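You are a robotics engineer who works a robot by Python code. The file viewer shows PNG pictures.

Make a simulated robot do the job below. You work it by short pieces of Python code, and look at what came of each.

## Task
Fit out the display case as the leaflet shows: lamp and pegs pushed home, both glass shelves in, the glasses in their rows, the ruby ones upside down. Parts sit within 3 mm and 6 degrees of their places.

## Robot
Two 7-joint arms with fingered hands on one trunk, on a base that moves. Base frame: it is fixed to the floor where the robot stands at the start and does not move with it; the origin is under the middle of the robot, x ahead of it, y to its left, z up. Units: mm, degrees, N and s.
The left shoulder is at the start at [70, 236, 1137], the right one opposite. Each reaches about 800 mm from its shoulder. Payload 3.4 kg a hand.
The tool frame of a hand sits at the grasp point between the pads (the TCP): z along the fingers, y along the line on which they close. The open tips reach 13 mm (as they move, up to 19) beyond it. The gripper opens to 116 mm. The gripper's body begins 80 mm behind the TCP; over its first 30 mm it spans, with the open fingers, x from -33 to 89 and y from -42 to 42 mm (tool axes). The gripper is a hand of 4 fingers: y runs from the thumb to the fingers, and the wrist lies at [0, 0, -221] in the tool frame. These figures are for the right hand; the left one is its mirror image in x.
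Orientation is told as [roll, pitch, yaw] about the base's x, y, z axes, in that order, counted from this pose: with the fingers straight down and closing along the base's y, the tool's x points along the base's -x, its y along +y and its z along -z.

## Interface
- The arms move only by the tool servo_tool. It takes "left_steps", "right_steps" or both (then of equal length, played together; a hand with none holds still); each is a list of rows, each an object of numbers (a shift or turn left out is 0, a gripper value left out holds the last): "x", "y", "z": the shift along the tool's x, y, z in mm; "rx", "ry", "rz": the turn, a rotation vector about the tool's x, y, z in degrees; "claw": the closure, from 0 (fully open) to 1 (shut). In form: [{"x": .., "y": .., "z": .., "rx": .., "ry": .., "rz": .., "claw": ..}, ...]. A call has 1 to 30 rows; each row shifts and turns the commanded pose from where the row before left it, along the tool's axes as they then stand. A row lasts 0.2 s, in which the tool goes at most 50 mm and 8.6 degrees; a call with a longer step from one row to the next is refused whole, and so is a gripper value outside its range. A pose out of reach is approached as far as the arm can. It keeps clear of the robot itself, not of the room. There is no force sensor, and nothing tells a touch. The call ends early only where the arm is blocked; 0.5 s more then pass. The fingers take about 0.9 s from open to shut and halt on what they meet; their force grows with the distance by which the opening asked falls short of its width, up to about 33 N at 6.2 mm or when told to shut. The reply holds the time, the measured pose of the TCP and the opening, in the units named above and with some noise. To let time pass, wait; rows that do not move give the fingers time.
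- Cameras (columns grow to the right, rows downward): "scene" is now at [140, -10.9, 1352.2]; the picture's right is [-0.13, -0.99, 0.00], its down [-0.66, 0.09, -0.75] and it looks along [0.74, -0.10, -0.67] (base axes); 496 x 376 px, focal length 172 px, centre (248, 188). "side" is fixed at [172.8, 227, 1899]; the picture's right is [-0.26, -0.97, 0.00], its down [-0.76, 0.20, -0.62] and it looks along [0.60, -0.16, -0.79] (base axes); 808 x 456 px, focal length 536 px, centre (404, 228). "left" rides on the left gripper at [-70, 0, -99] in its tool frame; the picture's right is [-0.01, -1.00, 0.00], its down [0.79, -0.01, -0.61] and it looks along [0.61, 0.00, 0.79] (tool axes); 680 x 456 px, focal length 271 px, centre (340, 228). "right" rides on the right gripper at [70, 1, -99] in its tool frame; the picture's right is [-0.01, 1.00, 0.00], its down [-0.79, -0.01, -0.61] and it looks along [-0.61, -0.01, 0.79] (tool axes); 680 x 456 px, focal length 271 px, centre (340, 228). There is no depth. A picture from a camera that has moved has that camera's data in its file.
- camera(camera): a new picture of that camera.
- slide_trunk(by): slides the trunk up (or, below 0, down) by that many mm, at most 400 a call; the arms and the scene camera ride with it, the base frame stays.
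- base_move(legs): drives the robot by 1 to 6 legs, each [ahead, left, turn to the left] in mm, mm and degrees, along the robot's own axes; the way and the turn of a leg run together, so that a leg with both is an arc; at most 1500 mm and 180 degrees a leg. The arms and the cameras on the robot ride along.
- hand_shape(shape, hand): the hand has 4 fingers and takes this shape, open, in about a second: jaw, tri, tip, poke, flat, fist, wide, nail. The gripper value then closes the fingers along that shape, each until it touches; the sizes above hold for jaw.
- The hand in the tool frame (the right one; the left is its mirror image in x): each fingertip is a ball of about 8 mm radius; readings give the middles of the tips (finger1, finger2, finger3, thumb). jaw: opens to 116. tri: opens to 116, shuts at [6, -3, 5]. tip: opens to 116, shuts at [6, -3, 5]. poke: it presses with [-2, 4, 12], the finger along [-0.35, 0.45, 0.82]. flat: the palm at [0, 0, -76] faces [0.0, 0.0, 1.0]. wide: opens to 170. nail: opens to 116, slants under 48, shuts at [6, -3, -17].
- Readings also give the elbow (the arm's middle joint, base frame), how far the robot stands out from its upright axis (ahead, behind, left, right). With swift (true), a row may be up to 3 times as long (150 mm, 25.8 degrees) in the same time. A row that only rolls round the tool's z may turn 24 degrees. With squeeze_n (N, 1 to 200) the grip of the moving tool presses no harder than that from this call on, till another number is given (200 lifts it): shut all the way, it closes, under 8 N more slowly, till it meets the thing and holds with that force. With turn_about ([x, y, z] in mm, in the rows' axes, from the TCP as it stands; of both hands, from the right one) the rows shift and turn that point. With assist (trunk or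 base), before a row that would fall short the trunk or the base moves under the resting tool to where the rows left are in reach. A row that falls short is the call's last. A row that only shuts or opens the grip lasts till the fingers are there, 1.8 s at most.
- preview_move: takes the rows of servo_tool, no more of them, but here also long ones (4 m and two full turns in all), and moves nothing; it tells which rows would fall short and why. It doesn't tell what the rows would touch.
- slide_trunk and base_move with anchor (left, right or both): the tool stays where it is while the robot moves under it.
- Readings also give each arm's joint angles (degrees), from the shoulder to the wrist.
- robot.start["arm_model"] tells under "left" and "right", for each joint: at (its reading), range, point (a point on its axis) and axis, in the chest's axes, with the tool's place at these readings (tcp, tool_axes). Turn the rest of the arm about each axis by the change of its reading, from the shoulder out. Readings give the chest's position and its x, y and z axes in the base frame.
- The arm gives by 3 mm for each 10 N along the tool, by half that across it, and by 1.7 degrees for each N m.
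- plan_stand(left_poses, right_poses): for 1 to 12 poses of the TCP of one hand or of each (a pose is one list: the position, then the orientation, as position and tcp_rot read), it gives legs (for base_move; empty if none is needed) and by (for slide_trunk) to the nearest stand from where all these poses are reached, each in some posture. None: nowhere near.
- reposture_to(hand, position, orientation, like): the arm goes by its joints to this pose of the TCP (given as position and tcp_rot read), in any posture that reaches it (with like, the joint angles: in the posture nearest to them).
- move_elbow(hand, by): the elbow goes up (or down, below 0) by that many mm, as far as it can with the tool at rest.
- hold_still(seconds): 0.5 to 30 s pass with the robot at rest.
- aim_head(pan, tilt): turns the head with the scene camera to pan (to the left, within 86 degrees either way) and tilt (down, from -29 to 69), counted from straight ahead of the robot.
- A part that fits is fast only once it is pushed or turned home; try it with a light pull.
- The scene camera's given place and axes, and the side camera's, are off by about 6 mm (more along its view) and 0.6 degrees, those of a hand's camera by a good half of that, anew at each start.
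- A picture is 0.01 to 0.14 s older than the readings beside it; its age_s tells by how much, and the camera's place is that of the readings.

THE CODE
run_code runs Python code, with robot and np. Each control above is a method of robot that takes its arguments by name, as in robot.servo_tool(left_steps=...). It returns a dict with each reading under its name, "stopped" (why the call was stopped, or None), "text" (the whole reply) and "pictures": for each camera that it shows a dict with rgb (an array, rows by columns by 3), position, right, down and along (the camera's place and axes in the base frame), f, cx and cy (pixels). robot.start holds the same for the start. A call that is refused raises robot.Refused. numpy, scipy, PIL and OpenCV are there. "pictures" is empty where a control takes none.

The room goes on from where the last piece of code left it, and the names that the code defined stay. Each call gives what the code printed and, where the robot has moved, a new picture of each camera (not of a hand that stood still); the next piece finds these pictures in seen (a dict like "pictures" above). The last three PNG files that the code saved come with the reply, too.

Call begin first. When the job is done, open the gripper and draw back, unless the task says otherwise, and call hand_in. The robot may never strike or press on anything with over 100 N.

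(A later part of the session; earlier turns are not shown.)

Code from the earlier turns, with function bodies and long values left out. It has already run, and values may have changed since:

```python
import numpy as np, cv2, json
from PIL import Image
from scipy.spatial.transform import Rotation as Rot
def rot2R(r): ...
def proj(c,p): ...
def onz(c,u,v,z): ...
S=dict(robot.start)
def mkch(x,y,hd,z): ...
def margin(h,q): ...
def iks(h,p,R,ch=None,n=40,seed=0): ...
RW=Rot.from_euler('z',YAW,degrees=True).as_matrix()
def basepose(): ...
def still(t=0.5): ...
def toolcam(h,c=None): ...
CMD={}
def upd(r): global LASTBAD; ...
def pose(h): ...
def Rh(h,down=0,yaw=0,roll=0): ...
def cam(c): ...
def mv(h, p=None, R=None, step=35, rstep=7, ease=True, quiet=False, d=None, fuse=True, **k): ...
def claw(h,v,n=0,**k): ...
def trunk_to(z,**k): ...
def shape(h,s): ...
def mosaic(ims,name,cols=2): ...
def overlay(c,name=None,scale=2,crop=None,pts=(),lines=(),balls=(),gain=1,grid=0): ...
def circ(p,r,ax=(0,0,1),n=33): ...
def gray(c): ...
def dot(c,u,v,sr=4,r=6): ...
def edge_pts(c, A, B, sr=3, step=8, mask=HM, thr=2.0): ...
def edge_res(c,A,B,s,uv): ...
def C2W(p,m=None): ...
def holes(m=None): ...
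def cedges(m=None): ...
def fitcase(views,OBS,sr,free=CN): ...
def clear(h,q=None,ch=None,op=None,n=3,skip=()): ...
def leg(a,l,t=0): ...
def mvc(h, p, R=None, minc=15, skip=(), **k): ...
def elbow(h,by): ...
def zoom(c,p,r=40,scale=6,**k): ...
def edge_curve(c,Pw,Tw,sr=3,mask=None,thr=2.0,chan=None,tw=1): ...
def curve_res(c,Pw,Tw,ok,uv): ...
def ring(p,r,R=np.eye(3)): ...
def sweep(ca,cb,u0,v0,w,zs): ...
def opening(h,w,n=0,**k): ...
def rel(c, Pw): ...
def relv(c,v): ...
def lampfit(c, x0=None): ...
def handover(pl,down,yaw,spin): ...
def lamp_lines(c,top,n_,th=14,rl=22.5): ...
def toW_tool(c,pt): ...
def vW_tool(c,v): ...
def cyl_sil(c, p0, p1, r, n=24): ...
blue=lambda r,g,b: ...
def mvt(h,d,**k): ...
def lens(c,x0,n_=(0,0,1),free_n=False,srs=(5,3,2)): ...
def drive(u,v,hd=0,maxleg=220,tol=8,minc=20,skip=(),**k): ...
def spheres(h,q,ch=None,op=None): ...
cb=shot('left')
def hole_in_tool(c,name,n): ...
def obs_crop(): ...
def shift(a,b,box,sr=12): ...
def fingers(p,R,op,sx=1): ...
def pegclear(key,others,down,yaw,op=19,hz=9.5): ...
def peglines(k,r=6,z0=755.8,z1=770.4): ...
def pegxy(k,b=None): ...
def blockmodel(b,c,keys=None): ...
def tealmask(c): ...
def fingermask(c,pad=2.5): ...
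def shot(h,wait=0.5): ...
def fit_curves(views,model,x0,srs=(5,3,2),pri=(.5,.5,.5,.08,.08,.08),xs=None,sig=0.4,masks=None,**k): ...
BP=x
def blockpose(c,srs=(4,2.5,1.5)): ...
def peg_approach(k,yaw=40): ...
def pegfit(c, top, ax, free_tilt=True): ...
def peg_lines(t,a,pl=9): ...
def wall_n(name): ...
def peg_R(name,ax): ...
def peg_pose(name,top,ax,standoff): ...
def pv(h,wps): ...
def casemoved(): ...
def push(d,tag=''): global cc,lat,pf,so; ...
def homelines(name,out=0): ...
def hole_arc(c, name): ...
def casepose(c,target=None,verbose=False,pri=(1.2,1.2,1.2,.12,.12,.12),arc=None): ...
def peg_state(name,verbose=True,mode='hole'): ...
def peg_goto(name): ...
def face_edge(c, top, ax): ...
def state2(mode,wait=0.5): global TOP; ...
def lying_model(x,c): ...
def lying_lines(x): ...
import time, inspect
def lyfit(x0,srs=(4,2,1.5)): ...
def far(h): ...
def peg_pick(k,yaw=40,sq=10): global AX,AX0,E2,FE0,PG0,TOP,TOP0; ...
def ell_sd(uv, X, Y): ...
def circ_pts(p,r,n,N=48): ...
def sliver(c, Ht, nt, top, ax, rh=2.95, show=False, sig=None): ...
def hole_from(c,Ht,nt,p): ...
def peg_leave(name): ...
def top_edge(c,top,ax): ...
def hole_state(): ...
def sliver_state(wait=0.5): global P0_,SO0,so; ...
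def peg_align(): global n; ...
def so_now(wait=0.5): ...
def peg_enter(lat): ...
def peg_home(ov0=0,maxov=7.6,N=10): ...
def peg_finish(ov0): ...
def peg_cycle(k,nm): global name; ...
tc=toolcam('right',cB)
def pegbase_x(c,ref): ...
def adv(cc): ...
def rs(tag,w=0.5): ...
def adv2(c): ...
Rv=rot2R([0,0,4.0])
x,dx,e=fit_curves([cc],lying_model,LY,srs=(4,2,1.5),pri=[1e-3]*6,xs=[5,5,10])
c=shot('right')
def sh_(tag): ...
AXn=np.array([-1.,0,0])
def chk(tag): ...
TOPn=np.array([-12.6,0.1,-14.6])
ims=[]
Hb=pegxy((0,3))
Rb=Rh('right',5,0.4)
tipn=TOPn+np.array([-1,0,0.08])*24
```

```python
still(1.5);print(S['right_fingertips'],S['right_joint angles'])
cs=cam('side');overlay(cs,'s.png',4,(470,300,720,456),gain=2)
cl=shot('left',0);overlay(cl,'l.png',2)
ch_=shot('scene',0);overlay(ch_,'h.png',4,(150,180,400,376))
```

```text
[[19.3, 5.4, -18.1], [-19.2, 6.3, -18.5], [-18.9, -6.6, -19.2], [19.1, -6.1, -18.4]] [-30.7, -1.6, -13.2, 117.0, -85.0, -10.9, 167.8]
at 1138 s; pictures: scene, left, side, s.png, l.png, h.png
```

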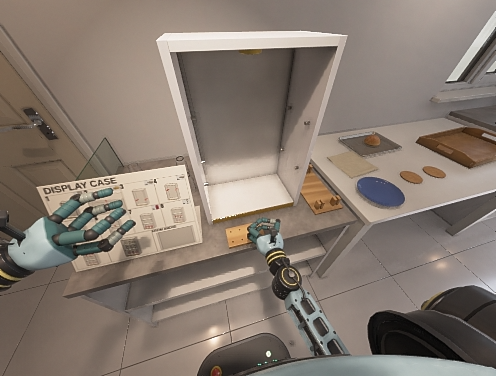

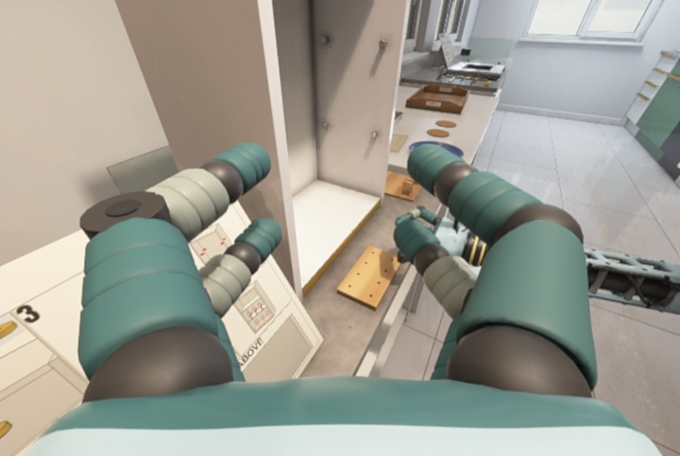

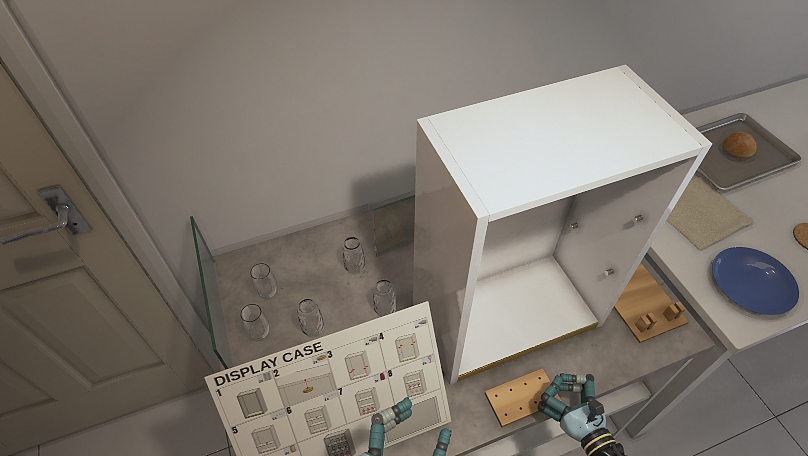

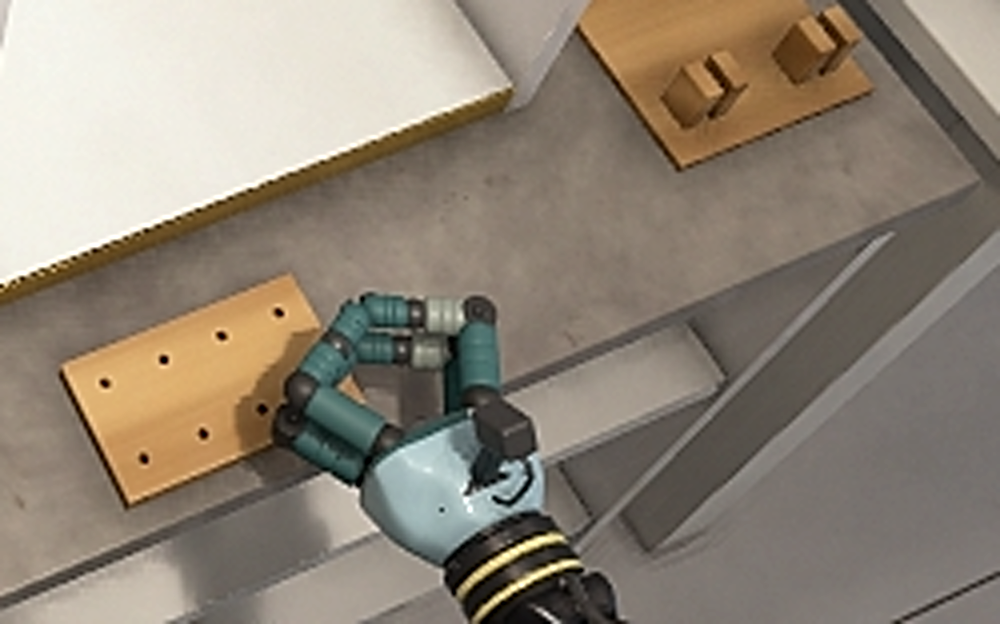

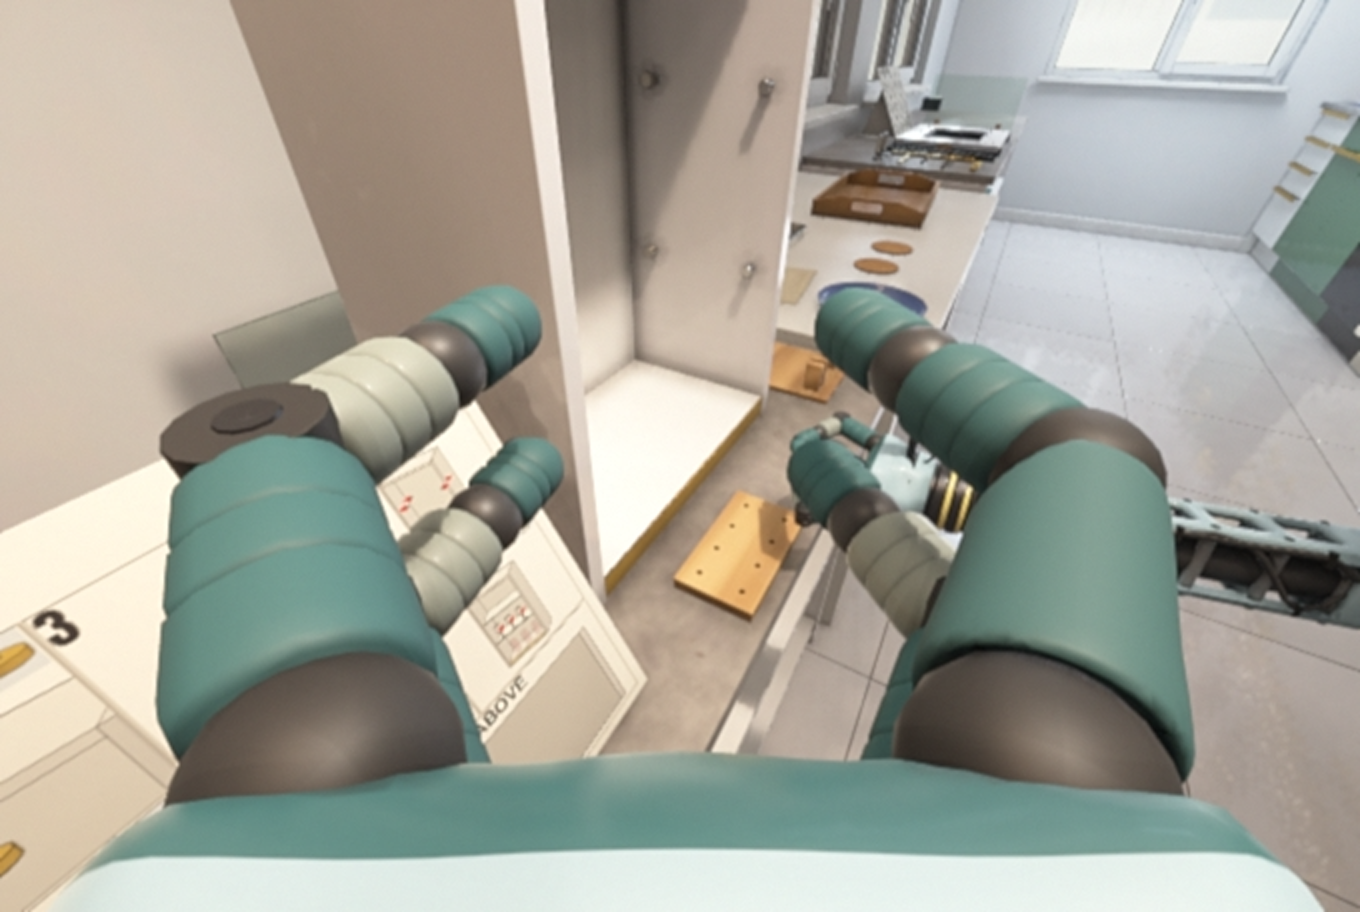

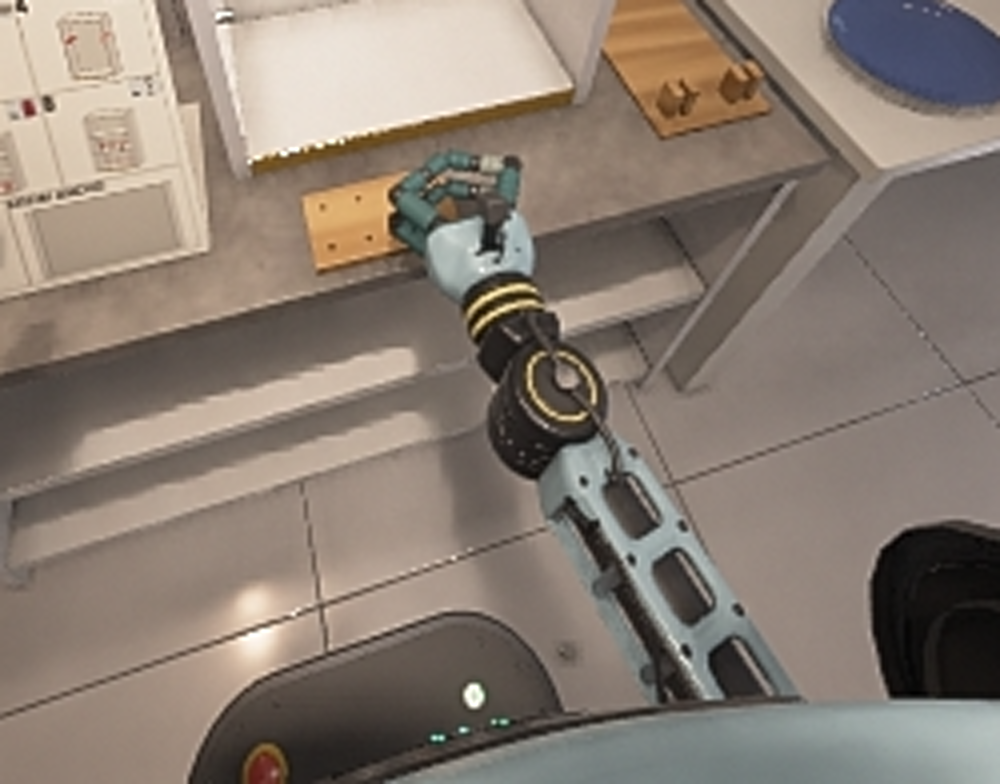

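```python
P=onz(ch_,(291.7,343.3),6) if len(inspect.signature(onz).parameters)==3 else None
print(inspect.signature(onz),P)
upd(robot.aim_head(pan=-45,tilt=69));ch2=shot('scene');u=proj(ch2,P);print(u)
overlay(ch2,'h.png',8,(u[0]-50,u[1]-40,u[0]+50,u[1]+40),gain=2,grid=10)
for z in(-5,20):
    r=robot.plan_stand(right_poses=[[float(x) for x in RW@np.array([P[0],P[1],z])]+[0,0,0]]);print(r['text'])
print({k:v for k,v in robot.start.items() if k not in('pictures','arm_model','text')}.keys())
print(robot.start['text'])
```

```text
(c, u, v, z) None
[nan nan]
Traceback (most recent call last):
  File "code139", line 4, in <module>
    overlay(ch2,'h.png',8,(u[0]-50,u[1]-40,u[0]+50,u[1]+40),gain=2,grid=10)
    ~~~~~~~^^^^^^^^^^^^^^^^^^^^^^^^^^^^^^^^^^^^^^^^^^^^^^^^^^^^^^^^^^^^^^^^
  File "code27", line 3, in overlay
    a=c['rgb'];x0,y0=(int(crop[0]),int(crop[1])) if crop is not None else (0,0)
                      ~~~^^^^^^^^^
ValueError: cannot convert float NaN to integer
at 1140 s; pictures: scene, side
```

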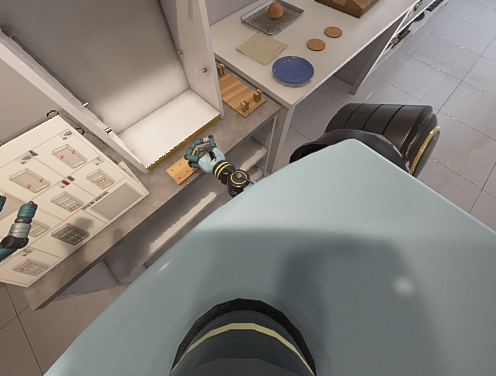

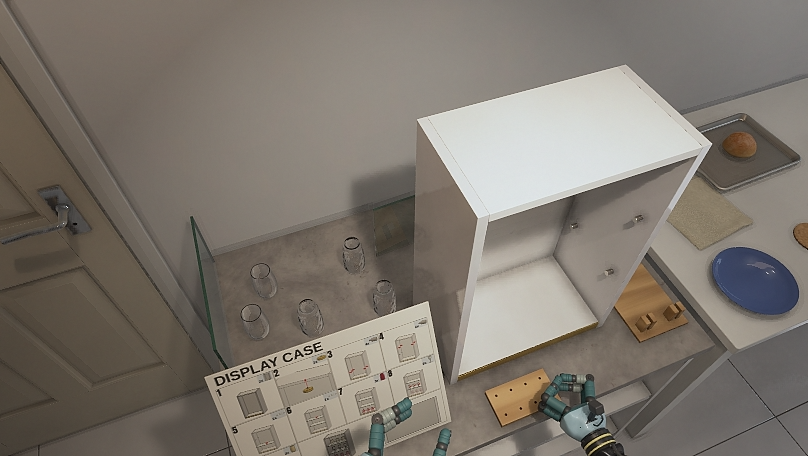

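```python
P=onz(ch_,291.7,343.3,6);print(P,basepose())
upd(robot.aim_head(pan=-10,tilt=60));ch2=shot('scene');u=proj(ch2,P);print(u)
overlay(ch2,'h.png',8,(u[0]-50,u[1]-40,u[0]+50,u[1]+40),gain=2,grid=10)
for z in(-5,20,100,200,300):
    r=robot.plan_stand(right_poses=[[float(x) for x in RW@np.array([P[0],P[1],z])]+[0,0,0]]);print(z,r['text'])
print(robot.start['text'])
```

```text
[ 170.01 -378.55    6.  ] [ 32.2 -94.4   0.3]
[286.92 276.81]
-5 legs: [[0.0, 75.0, 0.0]]
by: -500.0
20 legs: [[0.0, 75.0, 0.0]]
by: -500.0
100 legs: [[0.0, 75.0, 0.0]]
by: -400.0
200 legs: [[0.0, 75.0, 0.0]]
by: -300.0
300 legs: []
by: -200.0
t: 0.0
left_position: [357.1, 203.1, 1260.3]
left_tcp_rot: [-0.1, 0.0, 0.1]
left_opening: 115.9
left_shape: jaw
left_fingertips: [[-18.6, 66.6, 4.9], [18.5, 65.8, 6.0], [18.6, -66.1, 4.6], [-19.4, -66.3, 4.7]]
left_joint angles: [154.9, 41.2, -109.6, 89.4, -41.6, 115.2, -39.1]
left_elbow: [174.4, 395.7, 1337.9]
right_position: [334.4, -100.9, 1320.2]
right_tcp_rot: [0.1, 0.1, 0.0]
right_opening: 116.1
right_shape: jaw
right_fingertips: [[19.2, 66.1, 5.1], [-19.2, 66.3, 4.8], [-19.1, -65.8, 5.1], [19.0, -66.4, 4.2]]
right_joint angles: [163.3, 19.1, -115.6, 72.3, -25.9, 115.2, 142.0]
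right_elbow: [159.3, -298.5, 1389.2]
trunk travel left (down, up): [-644.0, 296.0]
robot x, y, heading: [0.9, 0.6, -0.1]
stands out: [454.0, 263.0, 470.0, 377.0]
chest position: [2.6, 0.6, 1137.0]
chest axes: [[1.0, 0.0, -0.0019], [0.0, 1.0, -0.0005], [0.0019, 0.0005, 1.0]]
head pan, tilt: [-7.5, 41.6]
at 1142 s; pictures: scene, side, h.png
```

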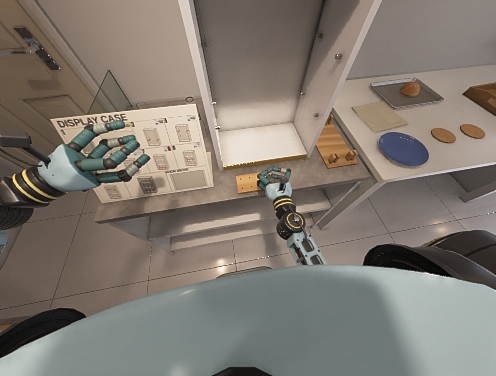

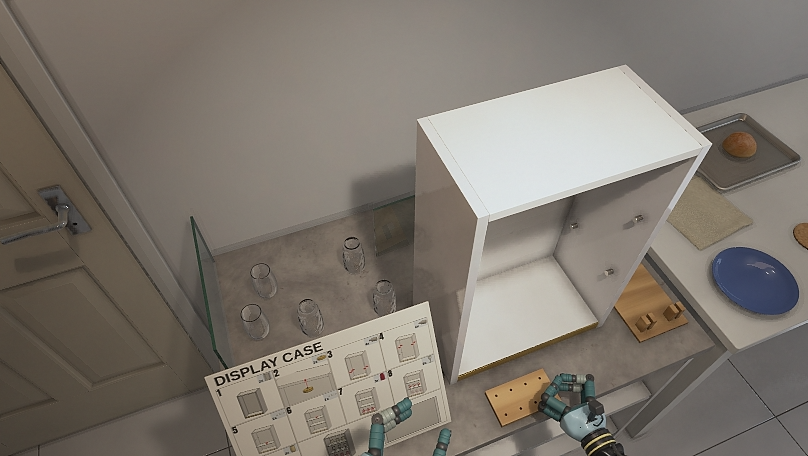

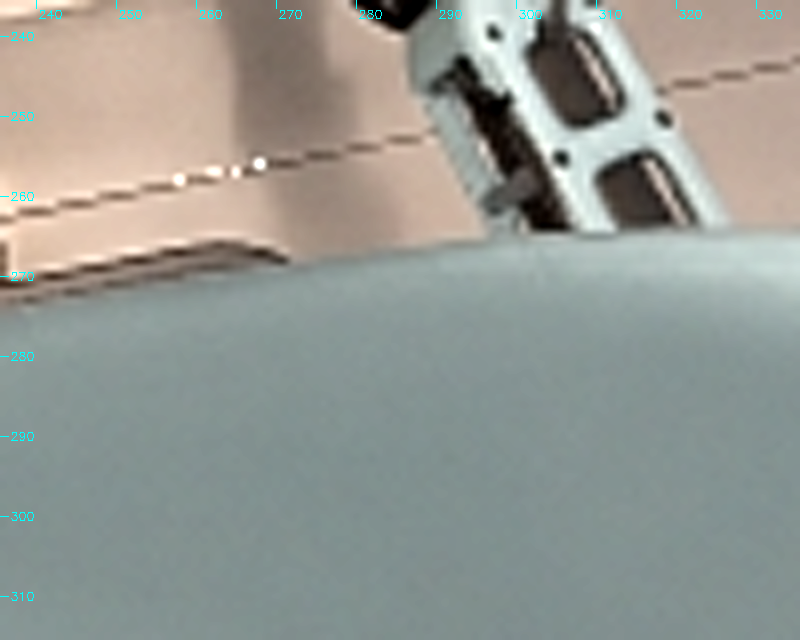

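```python
upd(robot.aim_head(pan=-15,tilt=45))
mv('right',[520,-290,860],Rh('right',30,4),quiet=True);print(S['right_joint angles'])
shape('right','jaw')
mvc('right',[400,-420,850],Rh('right',75,0))
c=shot('right');u=proj(c,P);print(u)
overlay(c,'r.png',8,(u[0]-50,u[1]-40,u[0]+50,u[1]+40),gain=2,grid=10)
```

```text
[-13.7, 32.0, -17.7, 133.0, -7.2, -55.1, 127.0]
right jaw open 113.7 [[19.2, 63.9, 5.9], [-19.1, 61.6, 4.6], [-19.2, -62.3, 4.8], [19.5, -65.3, 5.0]]
right -> [ 400. -420.  850.] err [-1.1 -1.5 -0.2] [ 0.1  -0.1   0.23] q [-20  50  14 137  49 -96 118] open 115.7
   clear [(72, 'tip', 'rack'), (104, 'tip', 'table'), (122, 'tip', 'block')] elbow [  75. -542.  977.]
[331.11 194.82]
at 1149 s; pictures: scene, right, left, side, r.png
```

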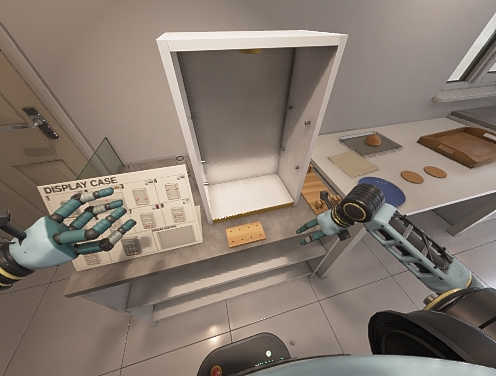

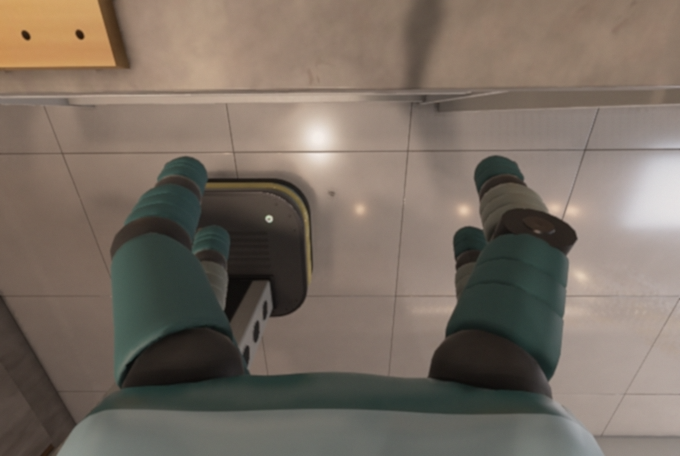

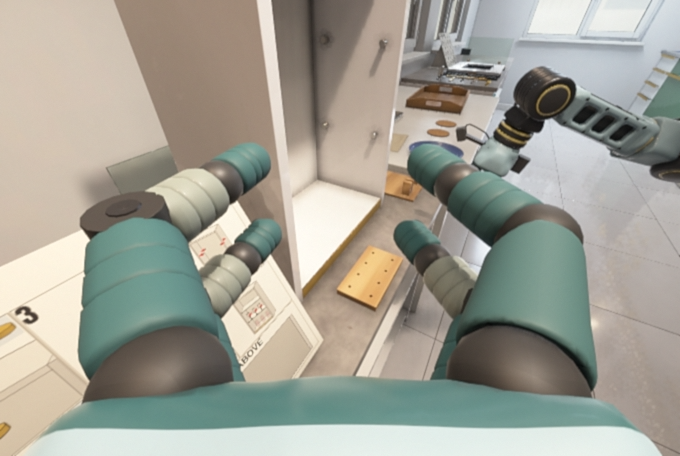

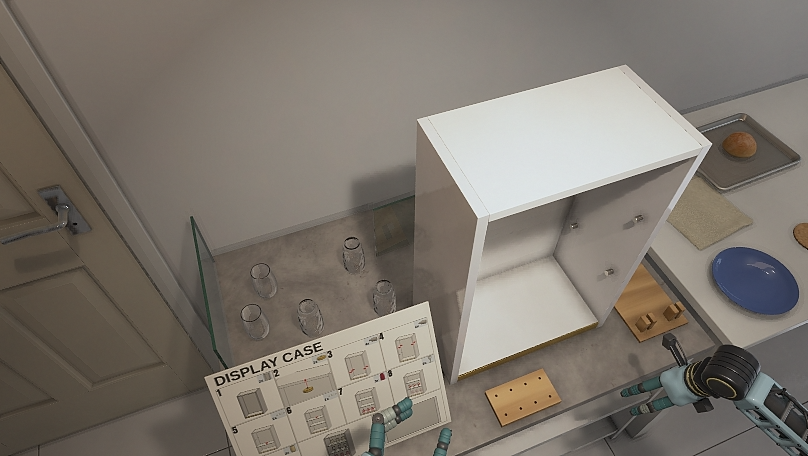

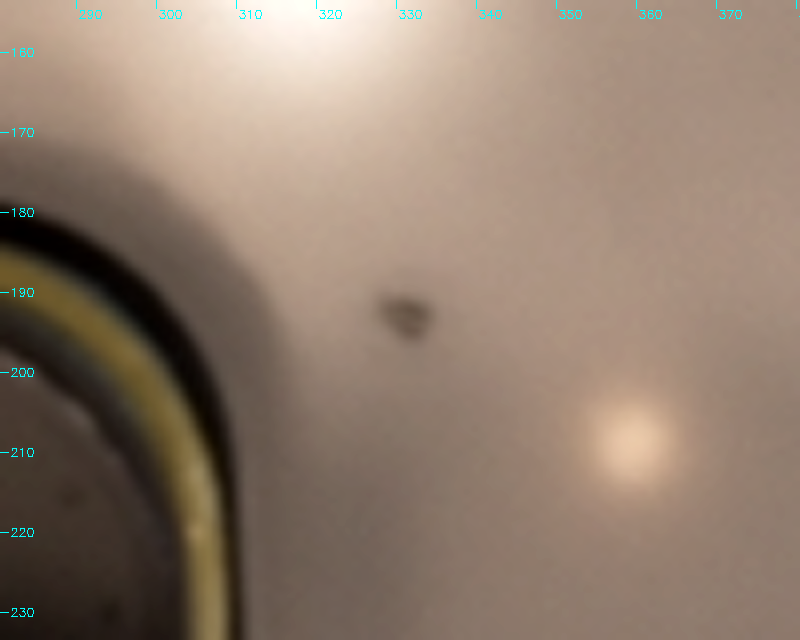

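```python
PF=onz(c,331,193,6);print(PF)
drive(-120,-85,0)
drive(-210,-120,0)
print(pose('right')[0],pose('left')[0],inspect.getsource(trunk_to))
c=shot('right');u=proj(c,PF);print(u)
cs=shot('scene');u2=proj(cs,PF)
overlay(cs,'h.png',2,pts=[PF])
for cz in(520,560,600,650):
    ch=mkch(-210,-120,0,cz)
    for yw in(60,):
        print(cz,yw,[(np.round(q).astype(int).tolist(),round(margin('right',q).min())) for q in iks('right',np.array([PF[0],PF[1],10.]),rot2R([0,0,yw]),ch=ch)][:3])
```

```text
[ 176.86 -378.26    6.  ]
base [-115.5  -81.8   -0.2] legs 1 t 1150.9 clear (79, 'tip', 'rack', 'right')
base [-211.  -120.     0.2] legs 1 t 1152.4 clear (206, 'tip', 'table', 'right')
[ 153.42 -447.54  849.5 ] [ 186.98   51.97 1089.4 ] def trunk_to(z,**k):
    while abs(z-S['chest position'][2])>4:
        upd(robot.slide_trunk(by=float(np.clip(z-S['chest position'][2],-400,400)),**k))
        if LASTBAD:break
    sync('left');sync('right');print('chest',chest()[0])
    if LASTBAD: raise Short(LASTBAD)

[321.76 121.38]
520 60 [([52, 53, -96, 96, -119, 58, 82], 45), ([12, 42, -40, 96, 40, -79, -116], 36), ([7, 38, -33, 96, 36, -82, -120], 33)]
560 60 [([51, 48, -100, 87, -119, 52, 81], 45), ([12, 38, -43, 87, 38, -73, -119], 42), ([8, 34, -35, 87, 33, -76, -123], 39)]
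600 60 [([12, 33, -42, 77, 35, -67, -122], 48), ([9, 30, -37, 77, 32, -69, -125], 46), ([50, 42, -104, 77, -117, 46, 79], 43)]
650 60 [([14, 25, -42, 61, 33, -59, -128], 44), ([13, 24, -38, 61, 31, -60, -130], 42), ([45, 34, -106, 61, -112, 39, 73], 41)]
at 1153 s; pictures: scene, right, left, side, h.png
```

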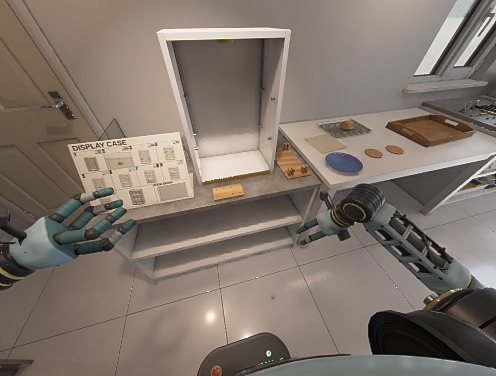

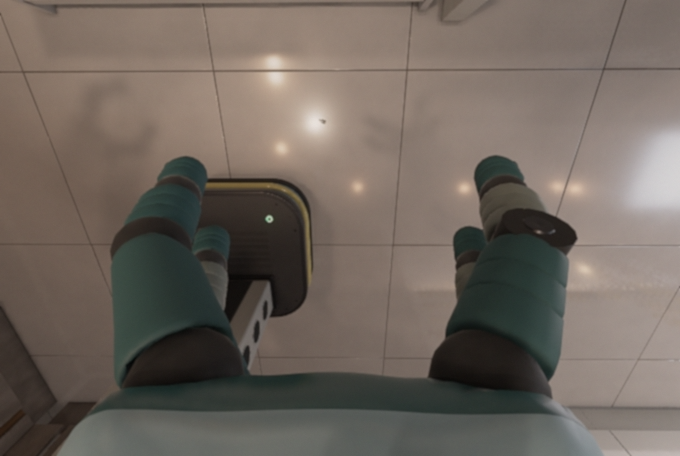

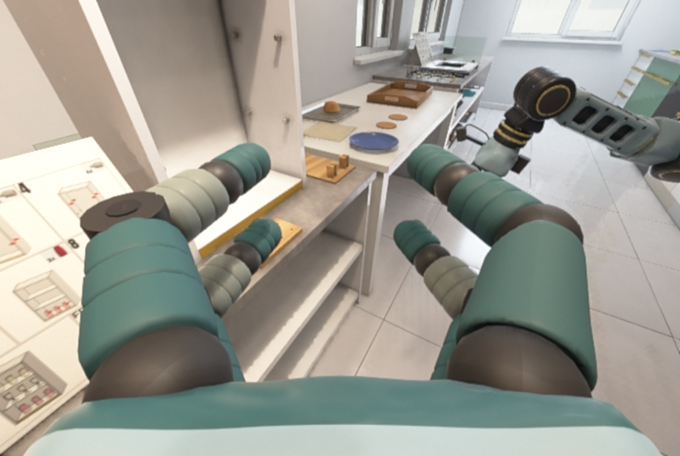

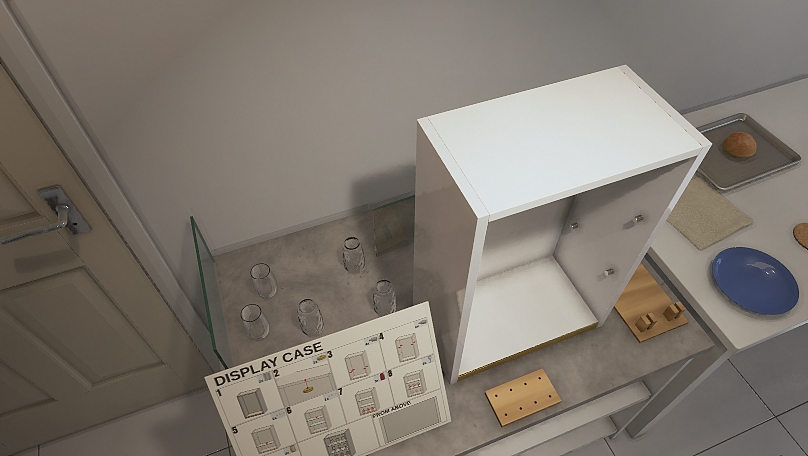

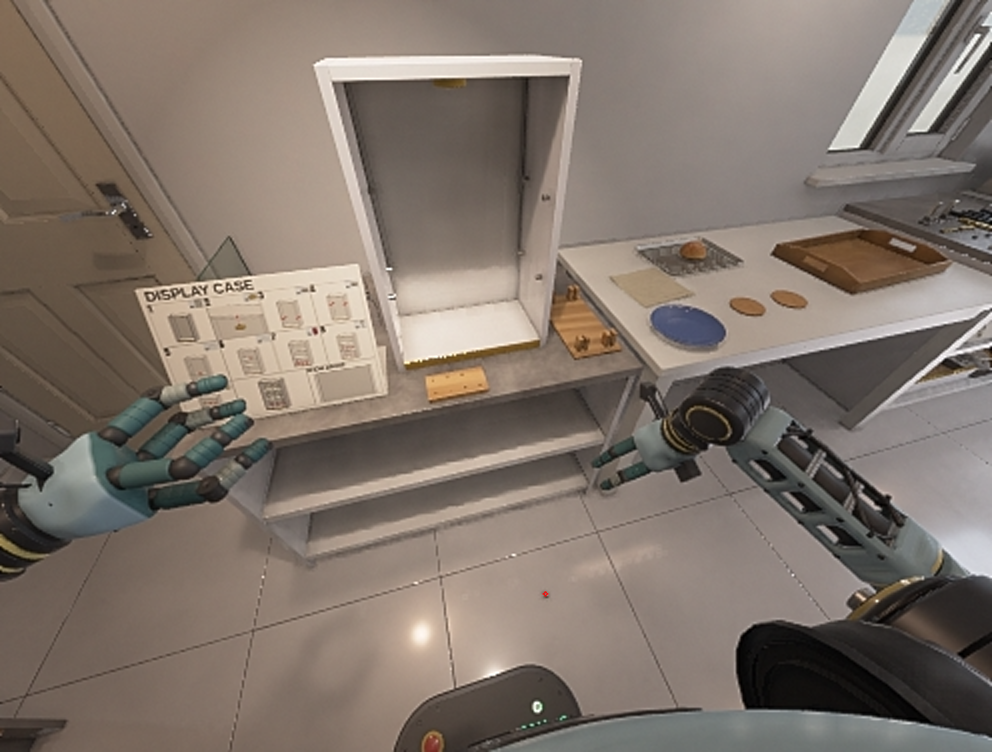

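```python
trunk_to(570)
mv('right',[PF[0]+20,PF[1]-10,110],Rh('right',80,0))
c=shot('right');u=proj(c,PF);print(u)
overlay(c,'r.png',8,(u[0]-50,u[1]-40,u[0]+50,u[1]+40),gain=2,grid=10)
```

```text
chest [-211.67 -119.31  569.3 ]
right -> [ 196.86 -388.26  110.  ] err [ 1.1 -0.6  1.2] [ 0.1  -0.1   0.12] q [ -2  38 -20 109  30 -82 118] open 115.7
[327.72 183.32]
at 1165 s; pictures: scene, right, left, side, r.png
```

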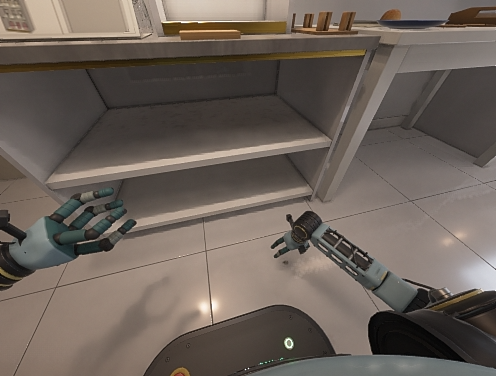

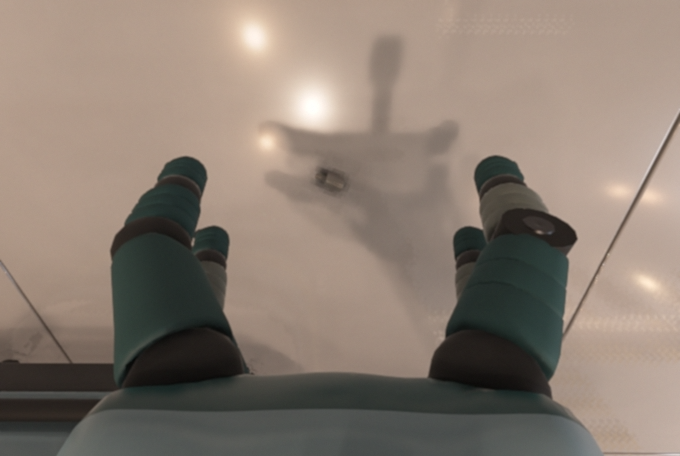

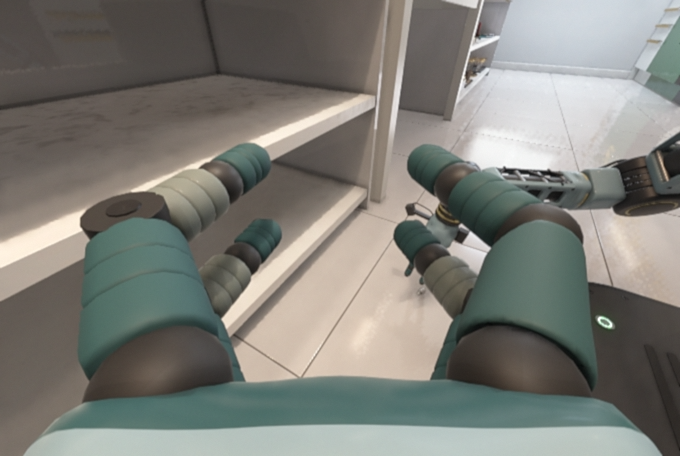

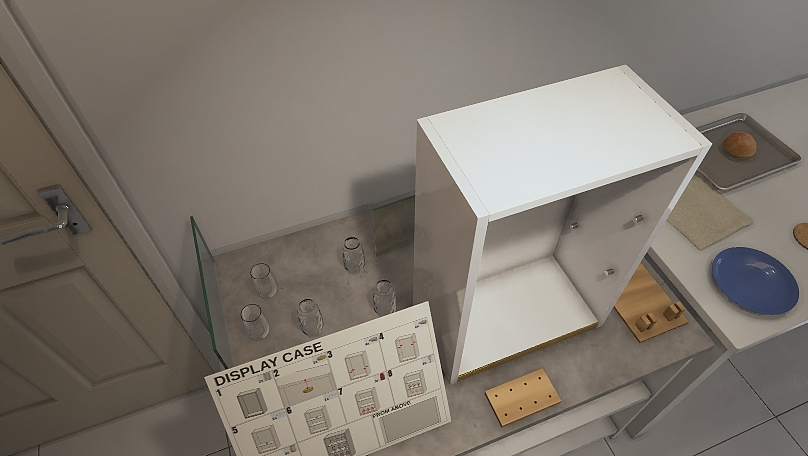

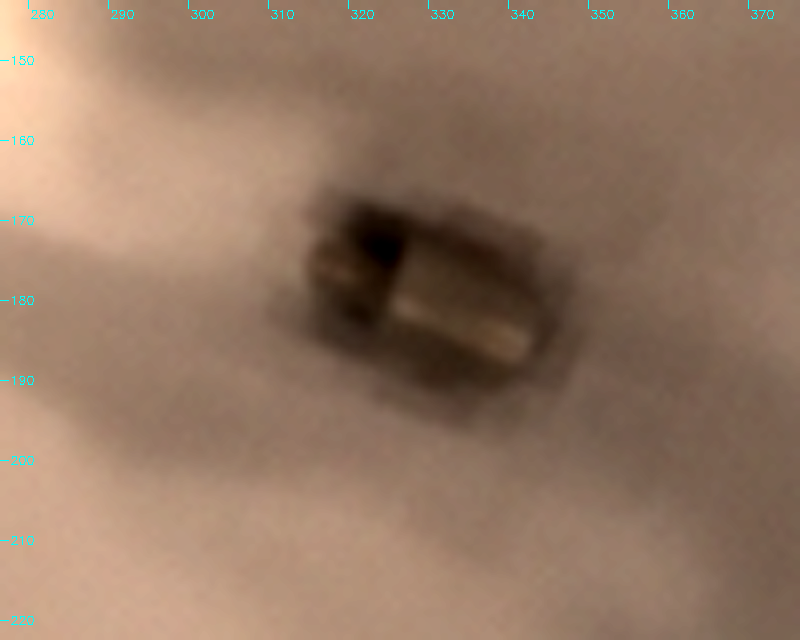

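```python
A_=onz(c,315.5,175.5,5.85);B_=onz(c,342.5,185.5,5.85);d_=A_-B_;yw=np.degrees(np.arctan2(d_[1],d_[0]));print(A_,B_,np.linalg.norm(d_),yw)
a_=d_/np.linalg.norm(d_);ctr=B_+a_*7.5;print(ctr)
opening('right',24,squeeze_n=10)
def Rfl(yw,tilt=0): return rot2R([0,0,yw])@Rot.from_euler('y',tilt,degrees=True).as_matrix()
pp=np.array([ctr[0],ctr[1],90.])
for y_ in np.linspace(180,360+yw,5)[1:]:
    mv('right',pp,Rfl(y_),rstep=8,ease=False,quiet=True);print(S['right_joint angles'])
print(Rfl(yw,2)@[19,0,5],Rfl(yw,2)@[-19,0,5])
```

```text
[ 183.49 -368.31    5.85] [ 174.94 -390.61    5.85] 23.883917047147836 69.02510700221741
[ 177.63 -383.61    5.85]
right opening 23.3 [[19.3, 20.3, 5.0], [-19.1, 20.5, 4.9], [-19.4, -19.3, 4.8], [19.4, -20.0, 5.6]]
[10.0, 44.5, -35.9, 101.7, 41.5, -83.4, 61.8]
[17.6, 50.3, -47.2, 101.5, 47.2, -78.2, 4.7]
[24.9, 54.0, -57.3, 101.8, 51.0, -74.2, -54.1]
[31.8, 56.1, -66.0, 101.8, 54.1, -71.2, -113.5]
[ -6.86 -17.89  -4.33] [ 6.73 17.57 -5.66]
at 1176 s; pictures: scene, right, left, side
```

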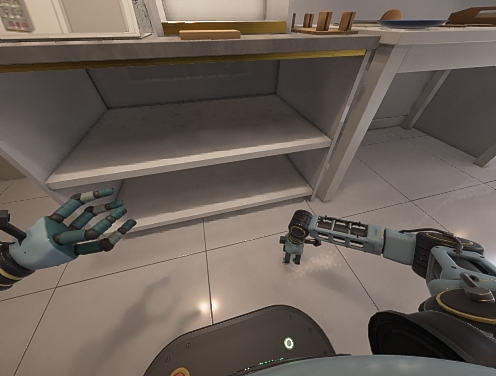

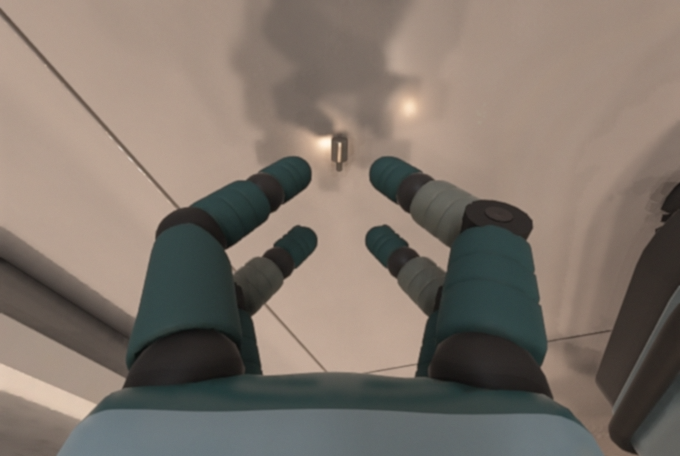

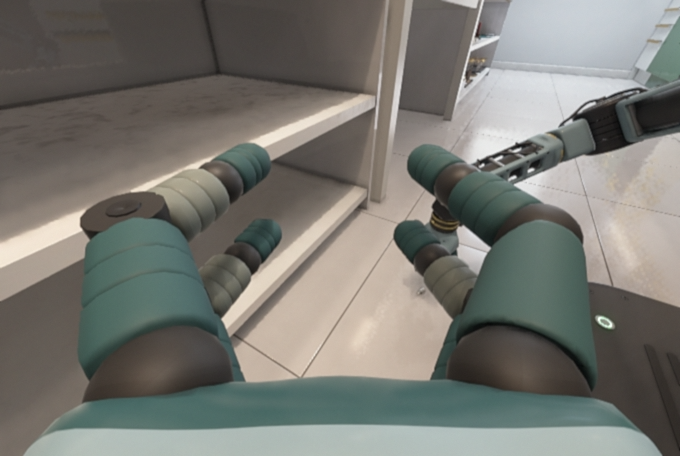

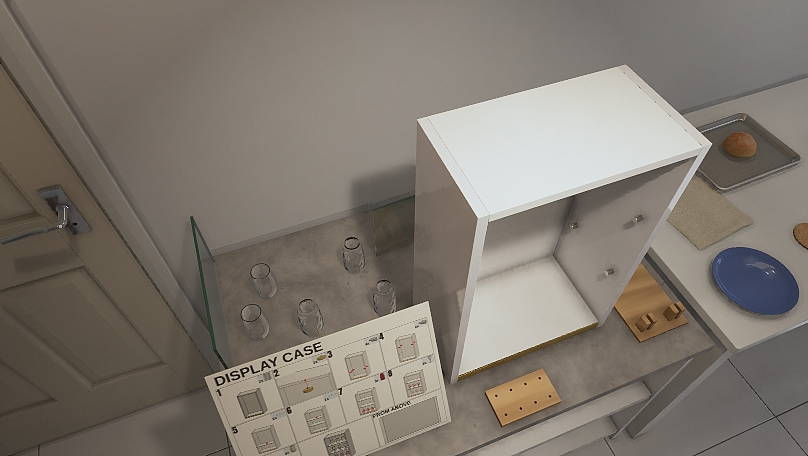

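```python
Rf=Rfl(yw,1.5);pc=ctr-a_*1.2
tgt=pc-Rf@np.array([-19,0.2,4.4])
mv('right',tgt+[0,0,45],Rf,quiet=True);cA=shot('right')
mv('right',tgt+[0,0,16],Rf,step=8);cB=shot('right')
def lyl(ctr,a): return peg_lines(ctr-a*7.5,a)
ims=[]
for k in(cA,cB):
    u=proj(k,pc);ims+=[overlay(k,None,7,(u[0]-35,u[1]-35,u[0]+35,u[1]+40),lines=lyl(ctr,a_),gain=2),overlay(k,None,7,(u[0]-35,u[1]-35,u[0]+35,u[1]+40),gain=2)];print(u,rel(k,pc))
Image.fromarray(np.hstack(ims)).save('r.png')
```

```text
right -> [ 170.63 -402.43   26.75] err [ 0.8 -1.5  0.4] [ 0.24 -0.2  -0.22] q [  28   52  -68   90   51  -63 -117] open 22.7
[339.81 197.23] [-20.82   0.16  49.85]
[339.15 223.22] [-20.08   0.06  20.68]
at 1180 s; pictures: scene, right, side, r.png
```

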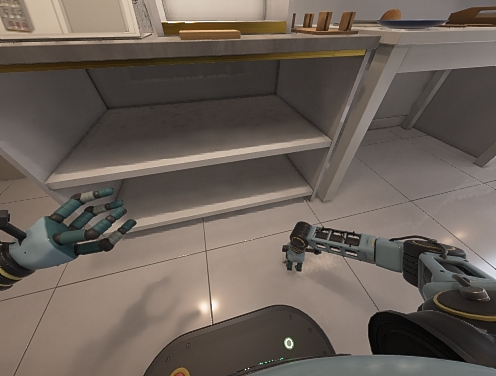

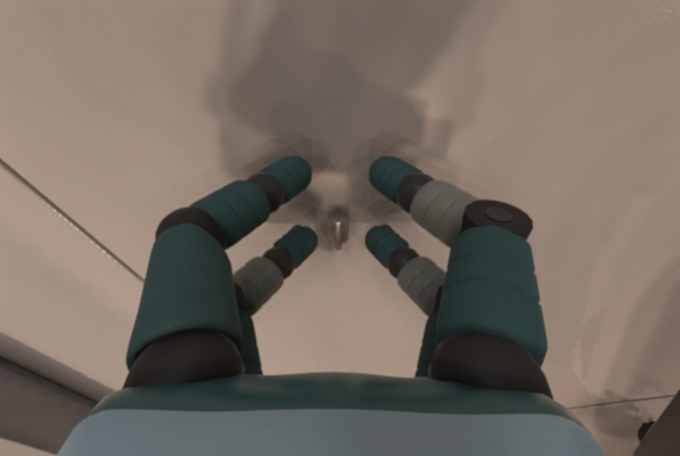

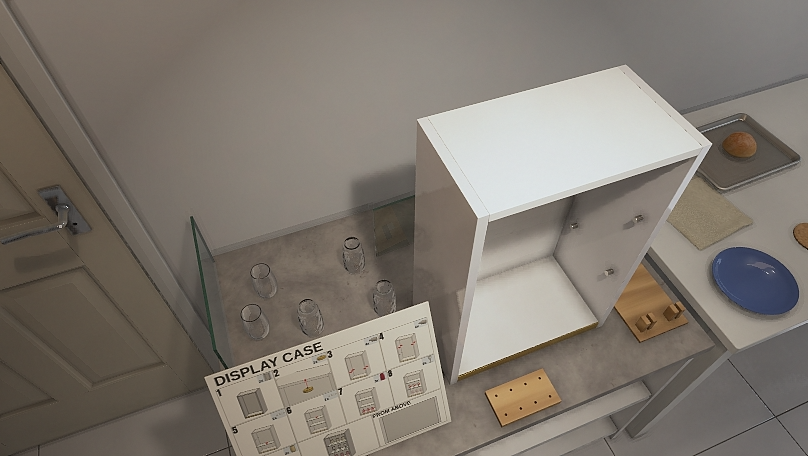

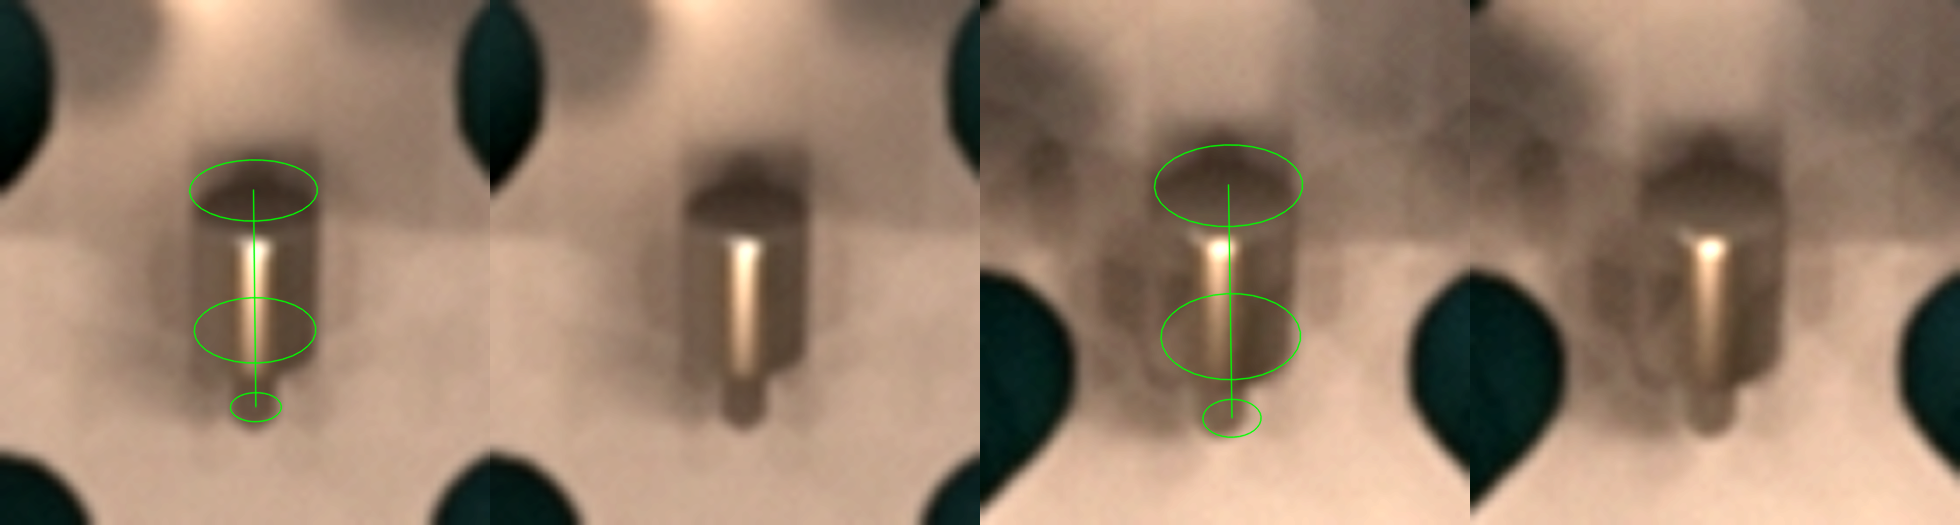

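```python
mvt('right',[-1.0,-0.9,0],quiet=True)
mv('right',d=[0,0,-11.5],step=3,quiet=True);ims=[]
def pk(tag,top=None,ax=None):
    c=shot('right');tc=toolcam('right',c);p,R=pose('right');print(tag,'cmd z %.1f z %.1f'%(CMD['right'][0][2],p[2]),S['right_fingertips'][1],S['right_fingertips'][2])
    ims.append(overlay(tc,None,6,(310,210,370,280),gain=2,lines=peg_lines(np.array([-12.7,0.2,4.6]) if top is None else top,np.array([-1,0,-0.026]) if ax is None else ax)));return c
c1=pk('low')
claw('right',1,squeeze_n=2);c2=pk('closed')
for i in range(3):
    mv('right',d=[0,0,-1.6],step=0.8,quiet=True,ease=False);c3=pk(i)
Image.fromarray(np.hstack(ims)).save('r.png')
```

```text
low cmd z 15.2 z 14.1 [-19.1, 20.5, 4.9] [-19.4, -19.3, 4.8]
right opening 0.0 [[19.0, 8.6, 3.9], [-19.1, 10.0, 5.0], [-18.7, -13.3, 4.5], [19.1, -4.2, 4.7]]
closed cmd z 15.2 z 14.3 [-19.1, 10.0, 5.0] [-18.7, -12.8, 4.9]
0 cmd z 13.6 z 13.9 [-19.1, 10.0, 5.0] [-18.7, -12.8, 4.9]
1 cmd z 12.0 z 13.7 [-19.1, 10.0, 5.0] [-18.7, -12.8, 4.9]
2 cmd z 10.4 z 14.6 [-19.1, 10.0, 5.0] [-18.7, -12.8, 4.9]
at 1188 s; pictures: scene, right, left, side, r.png
```

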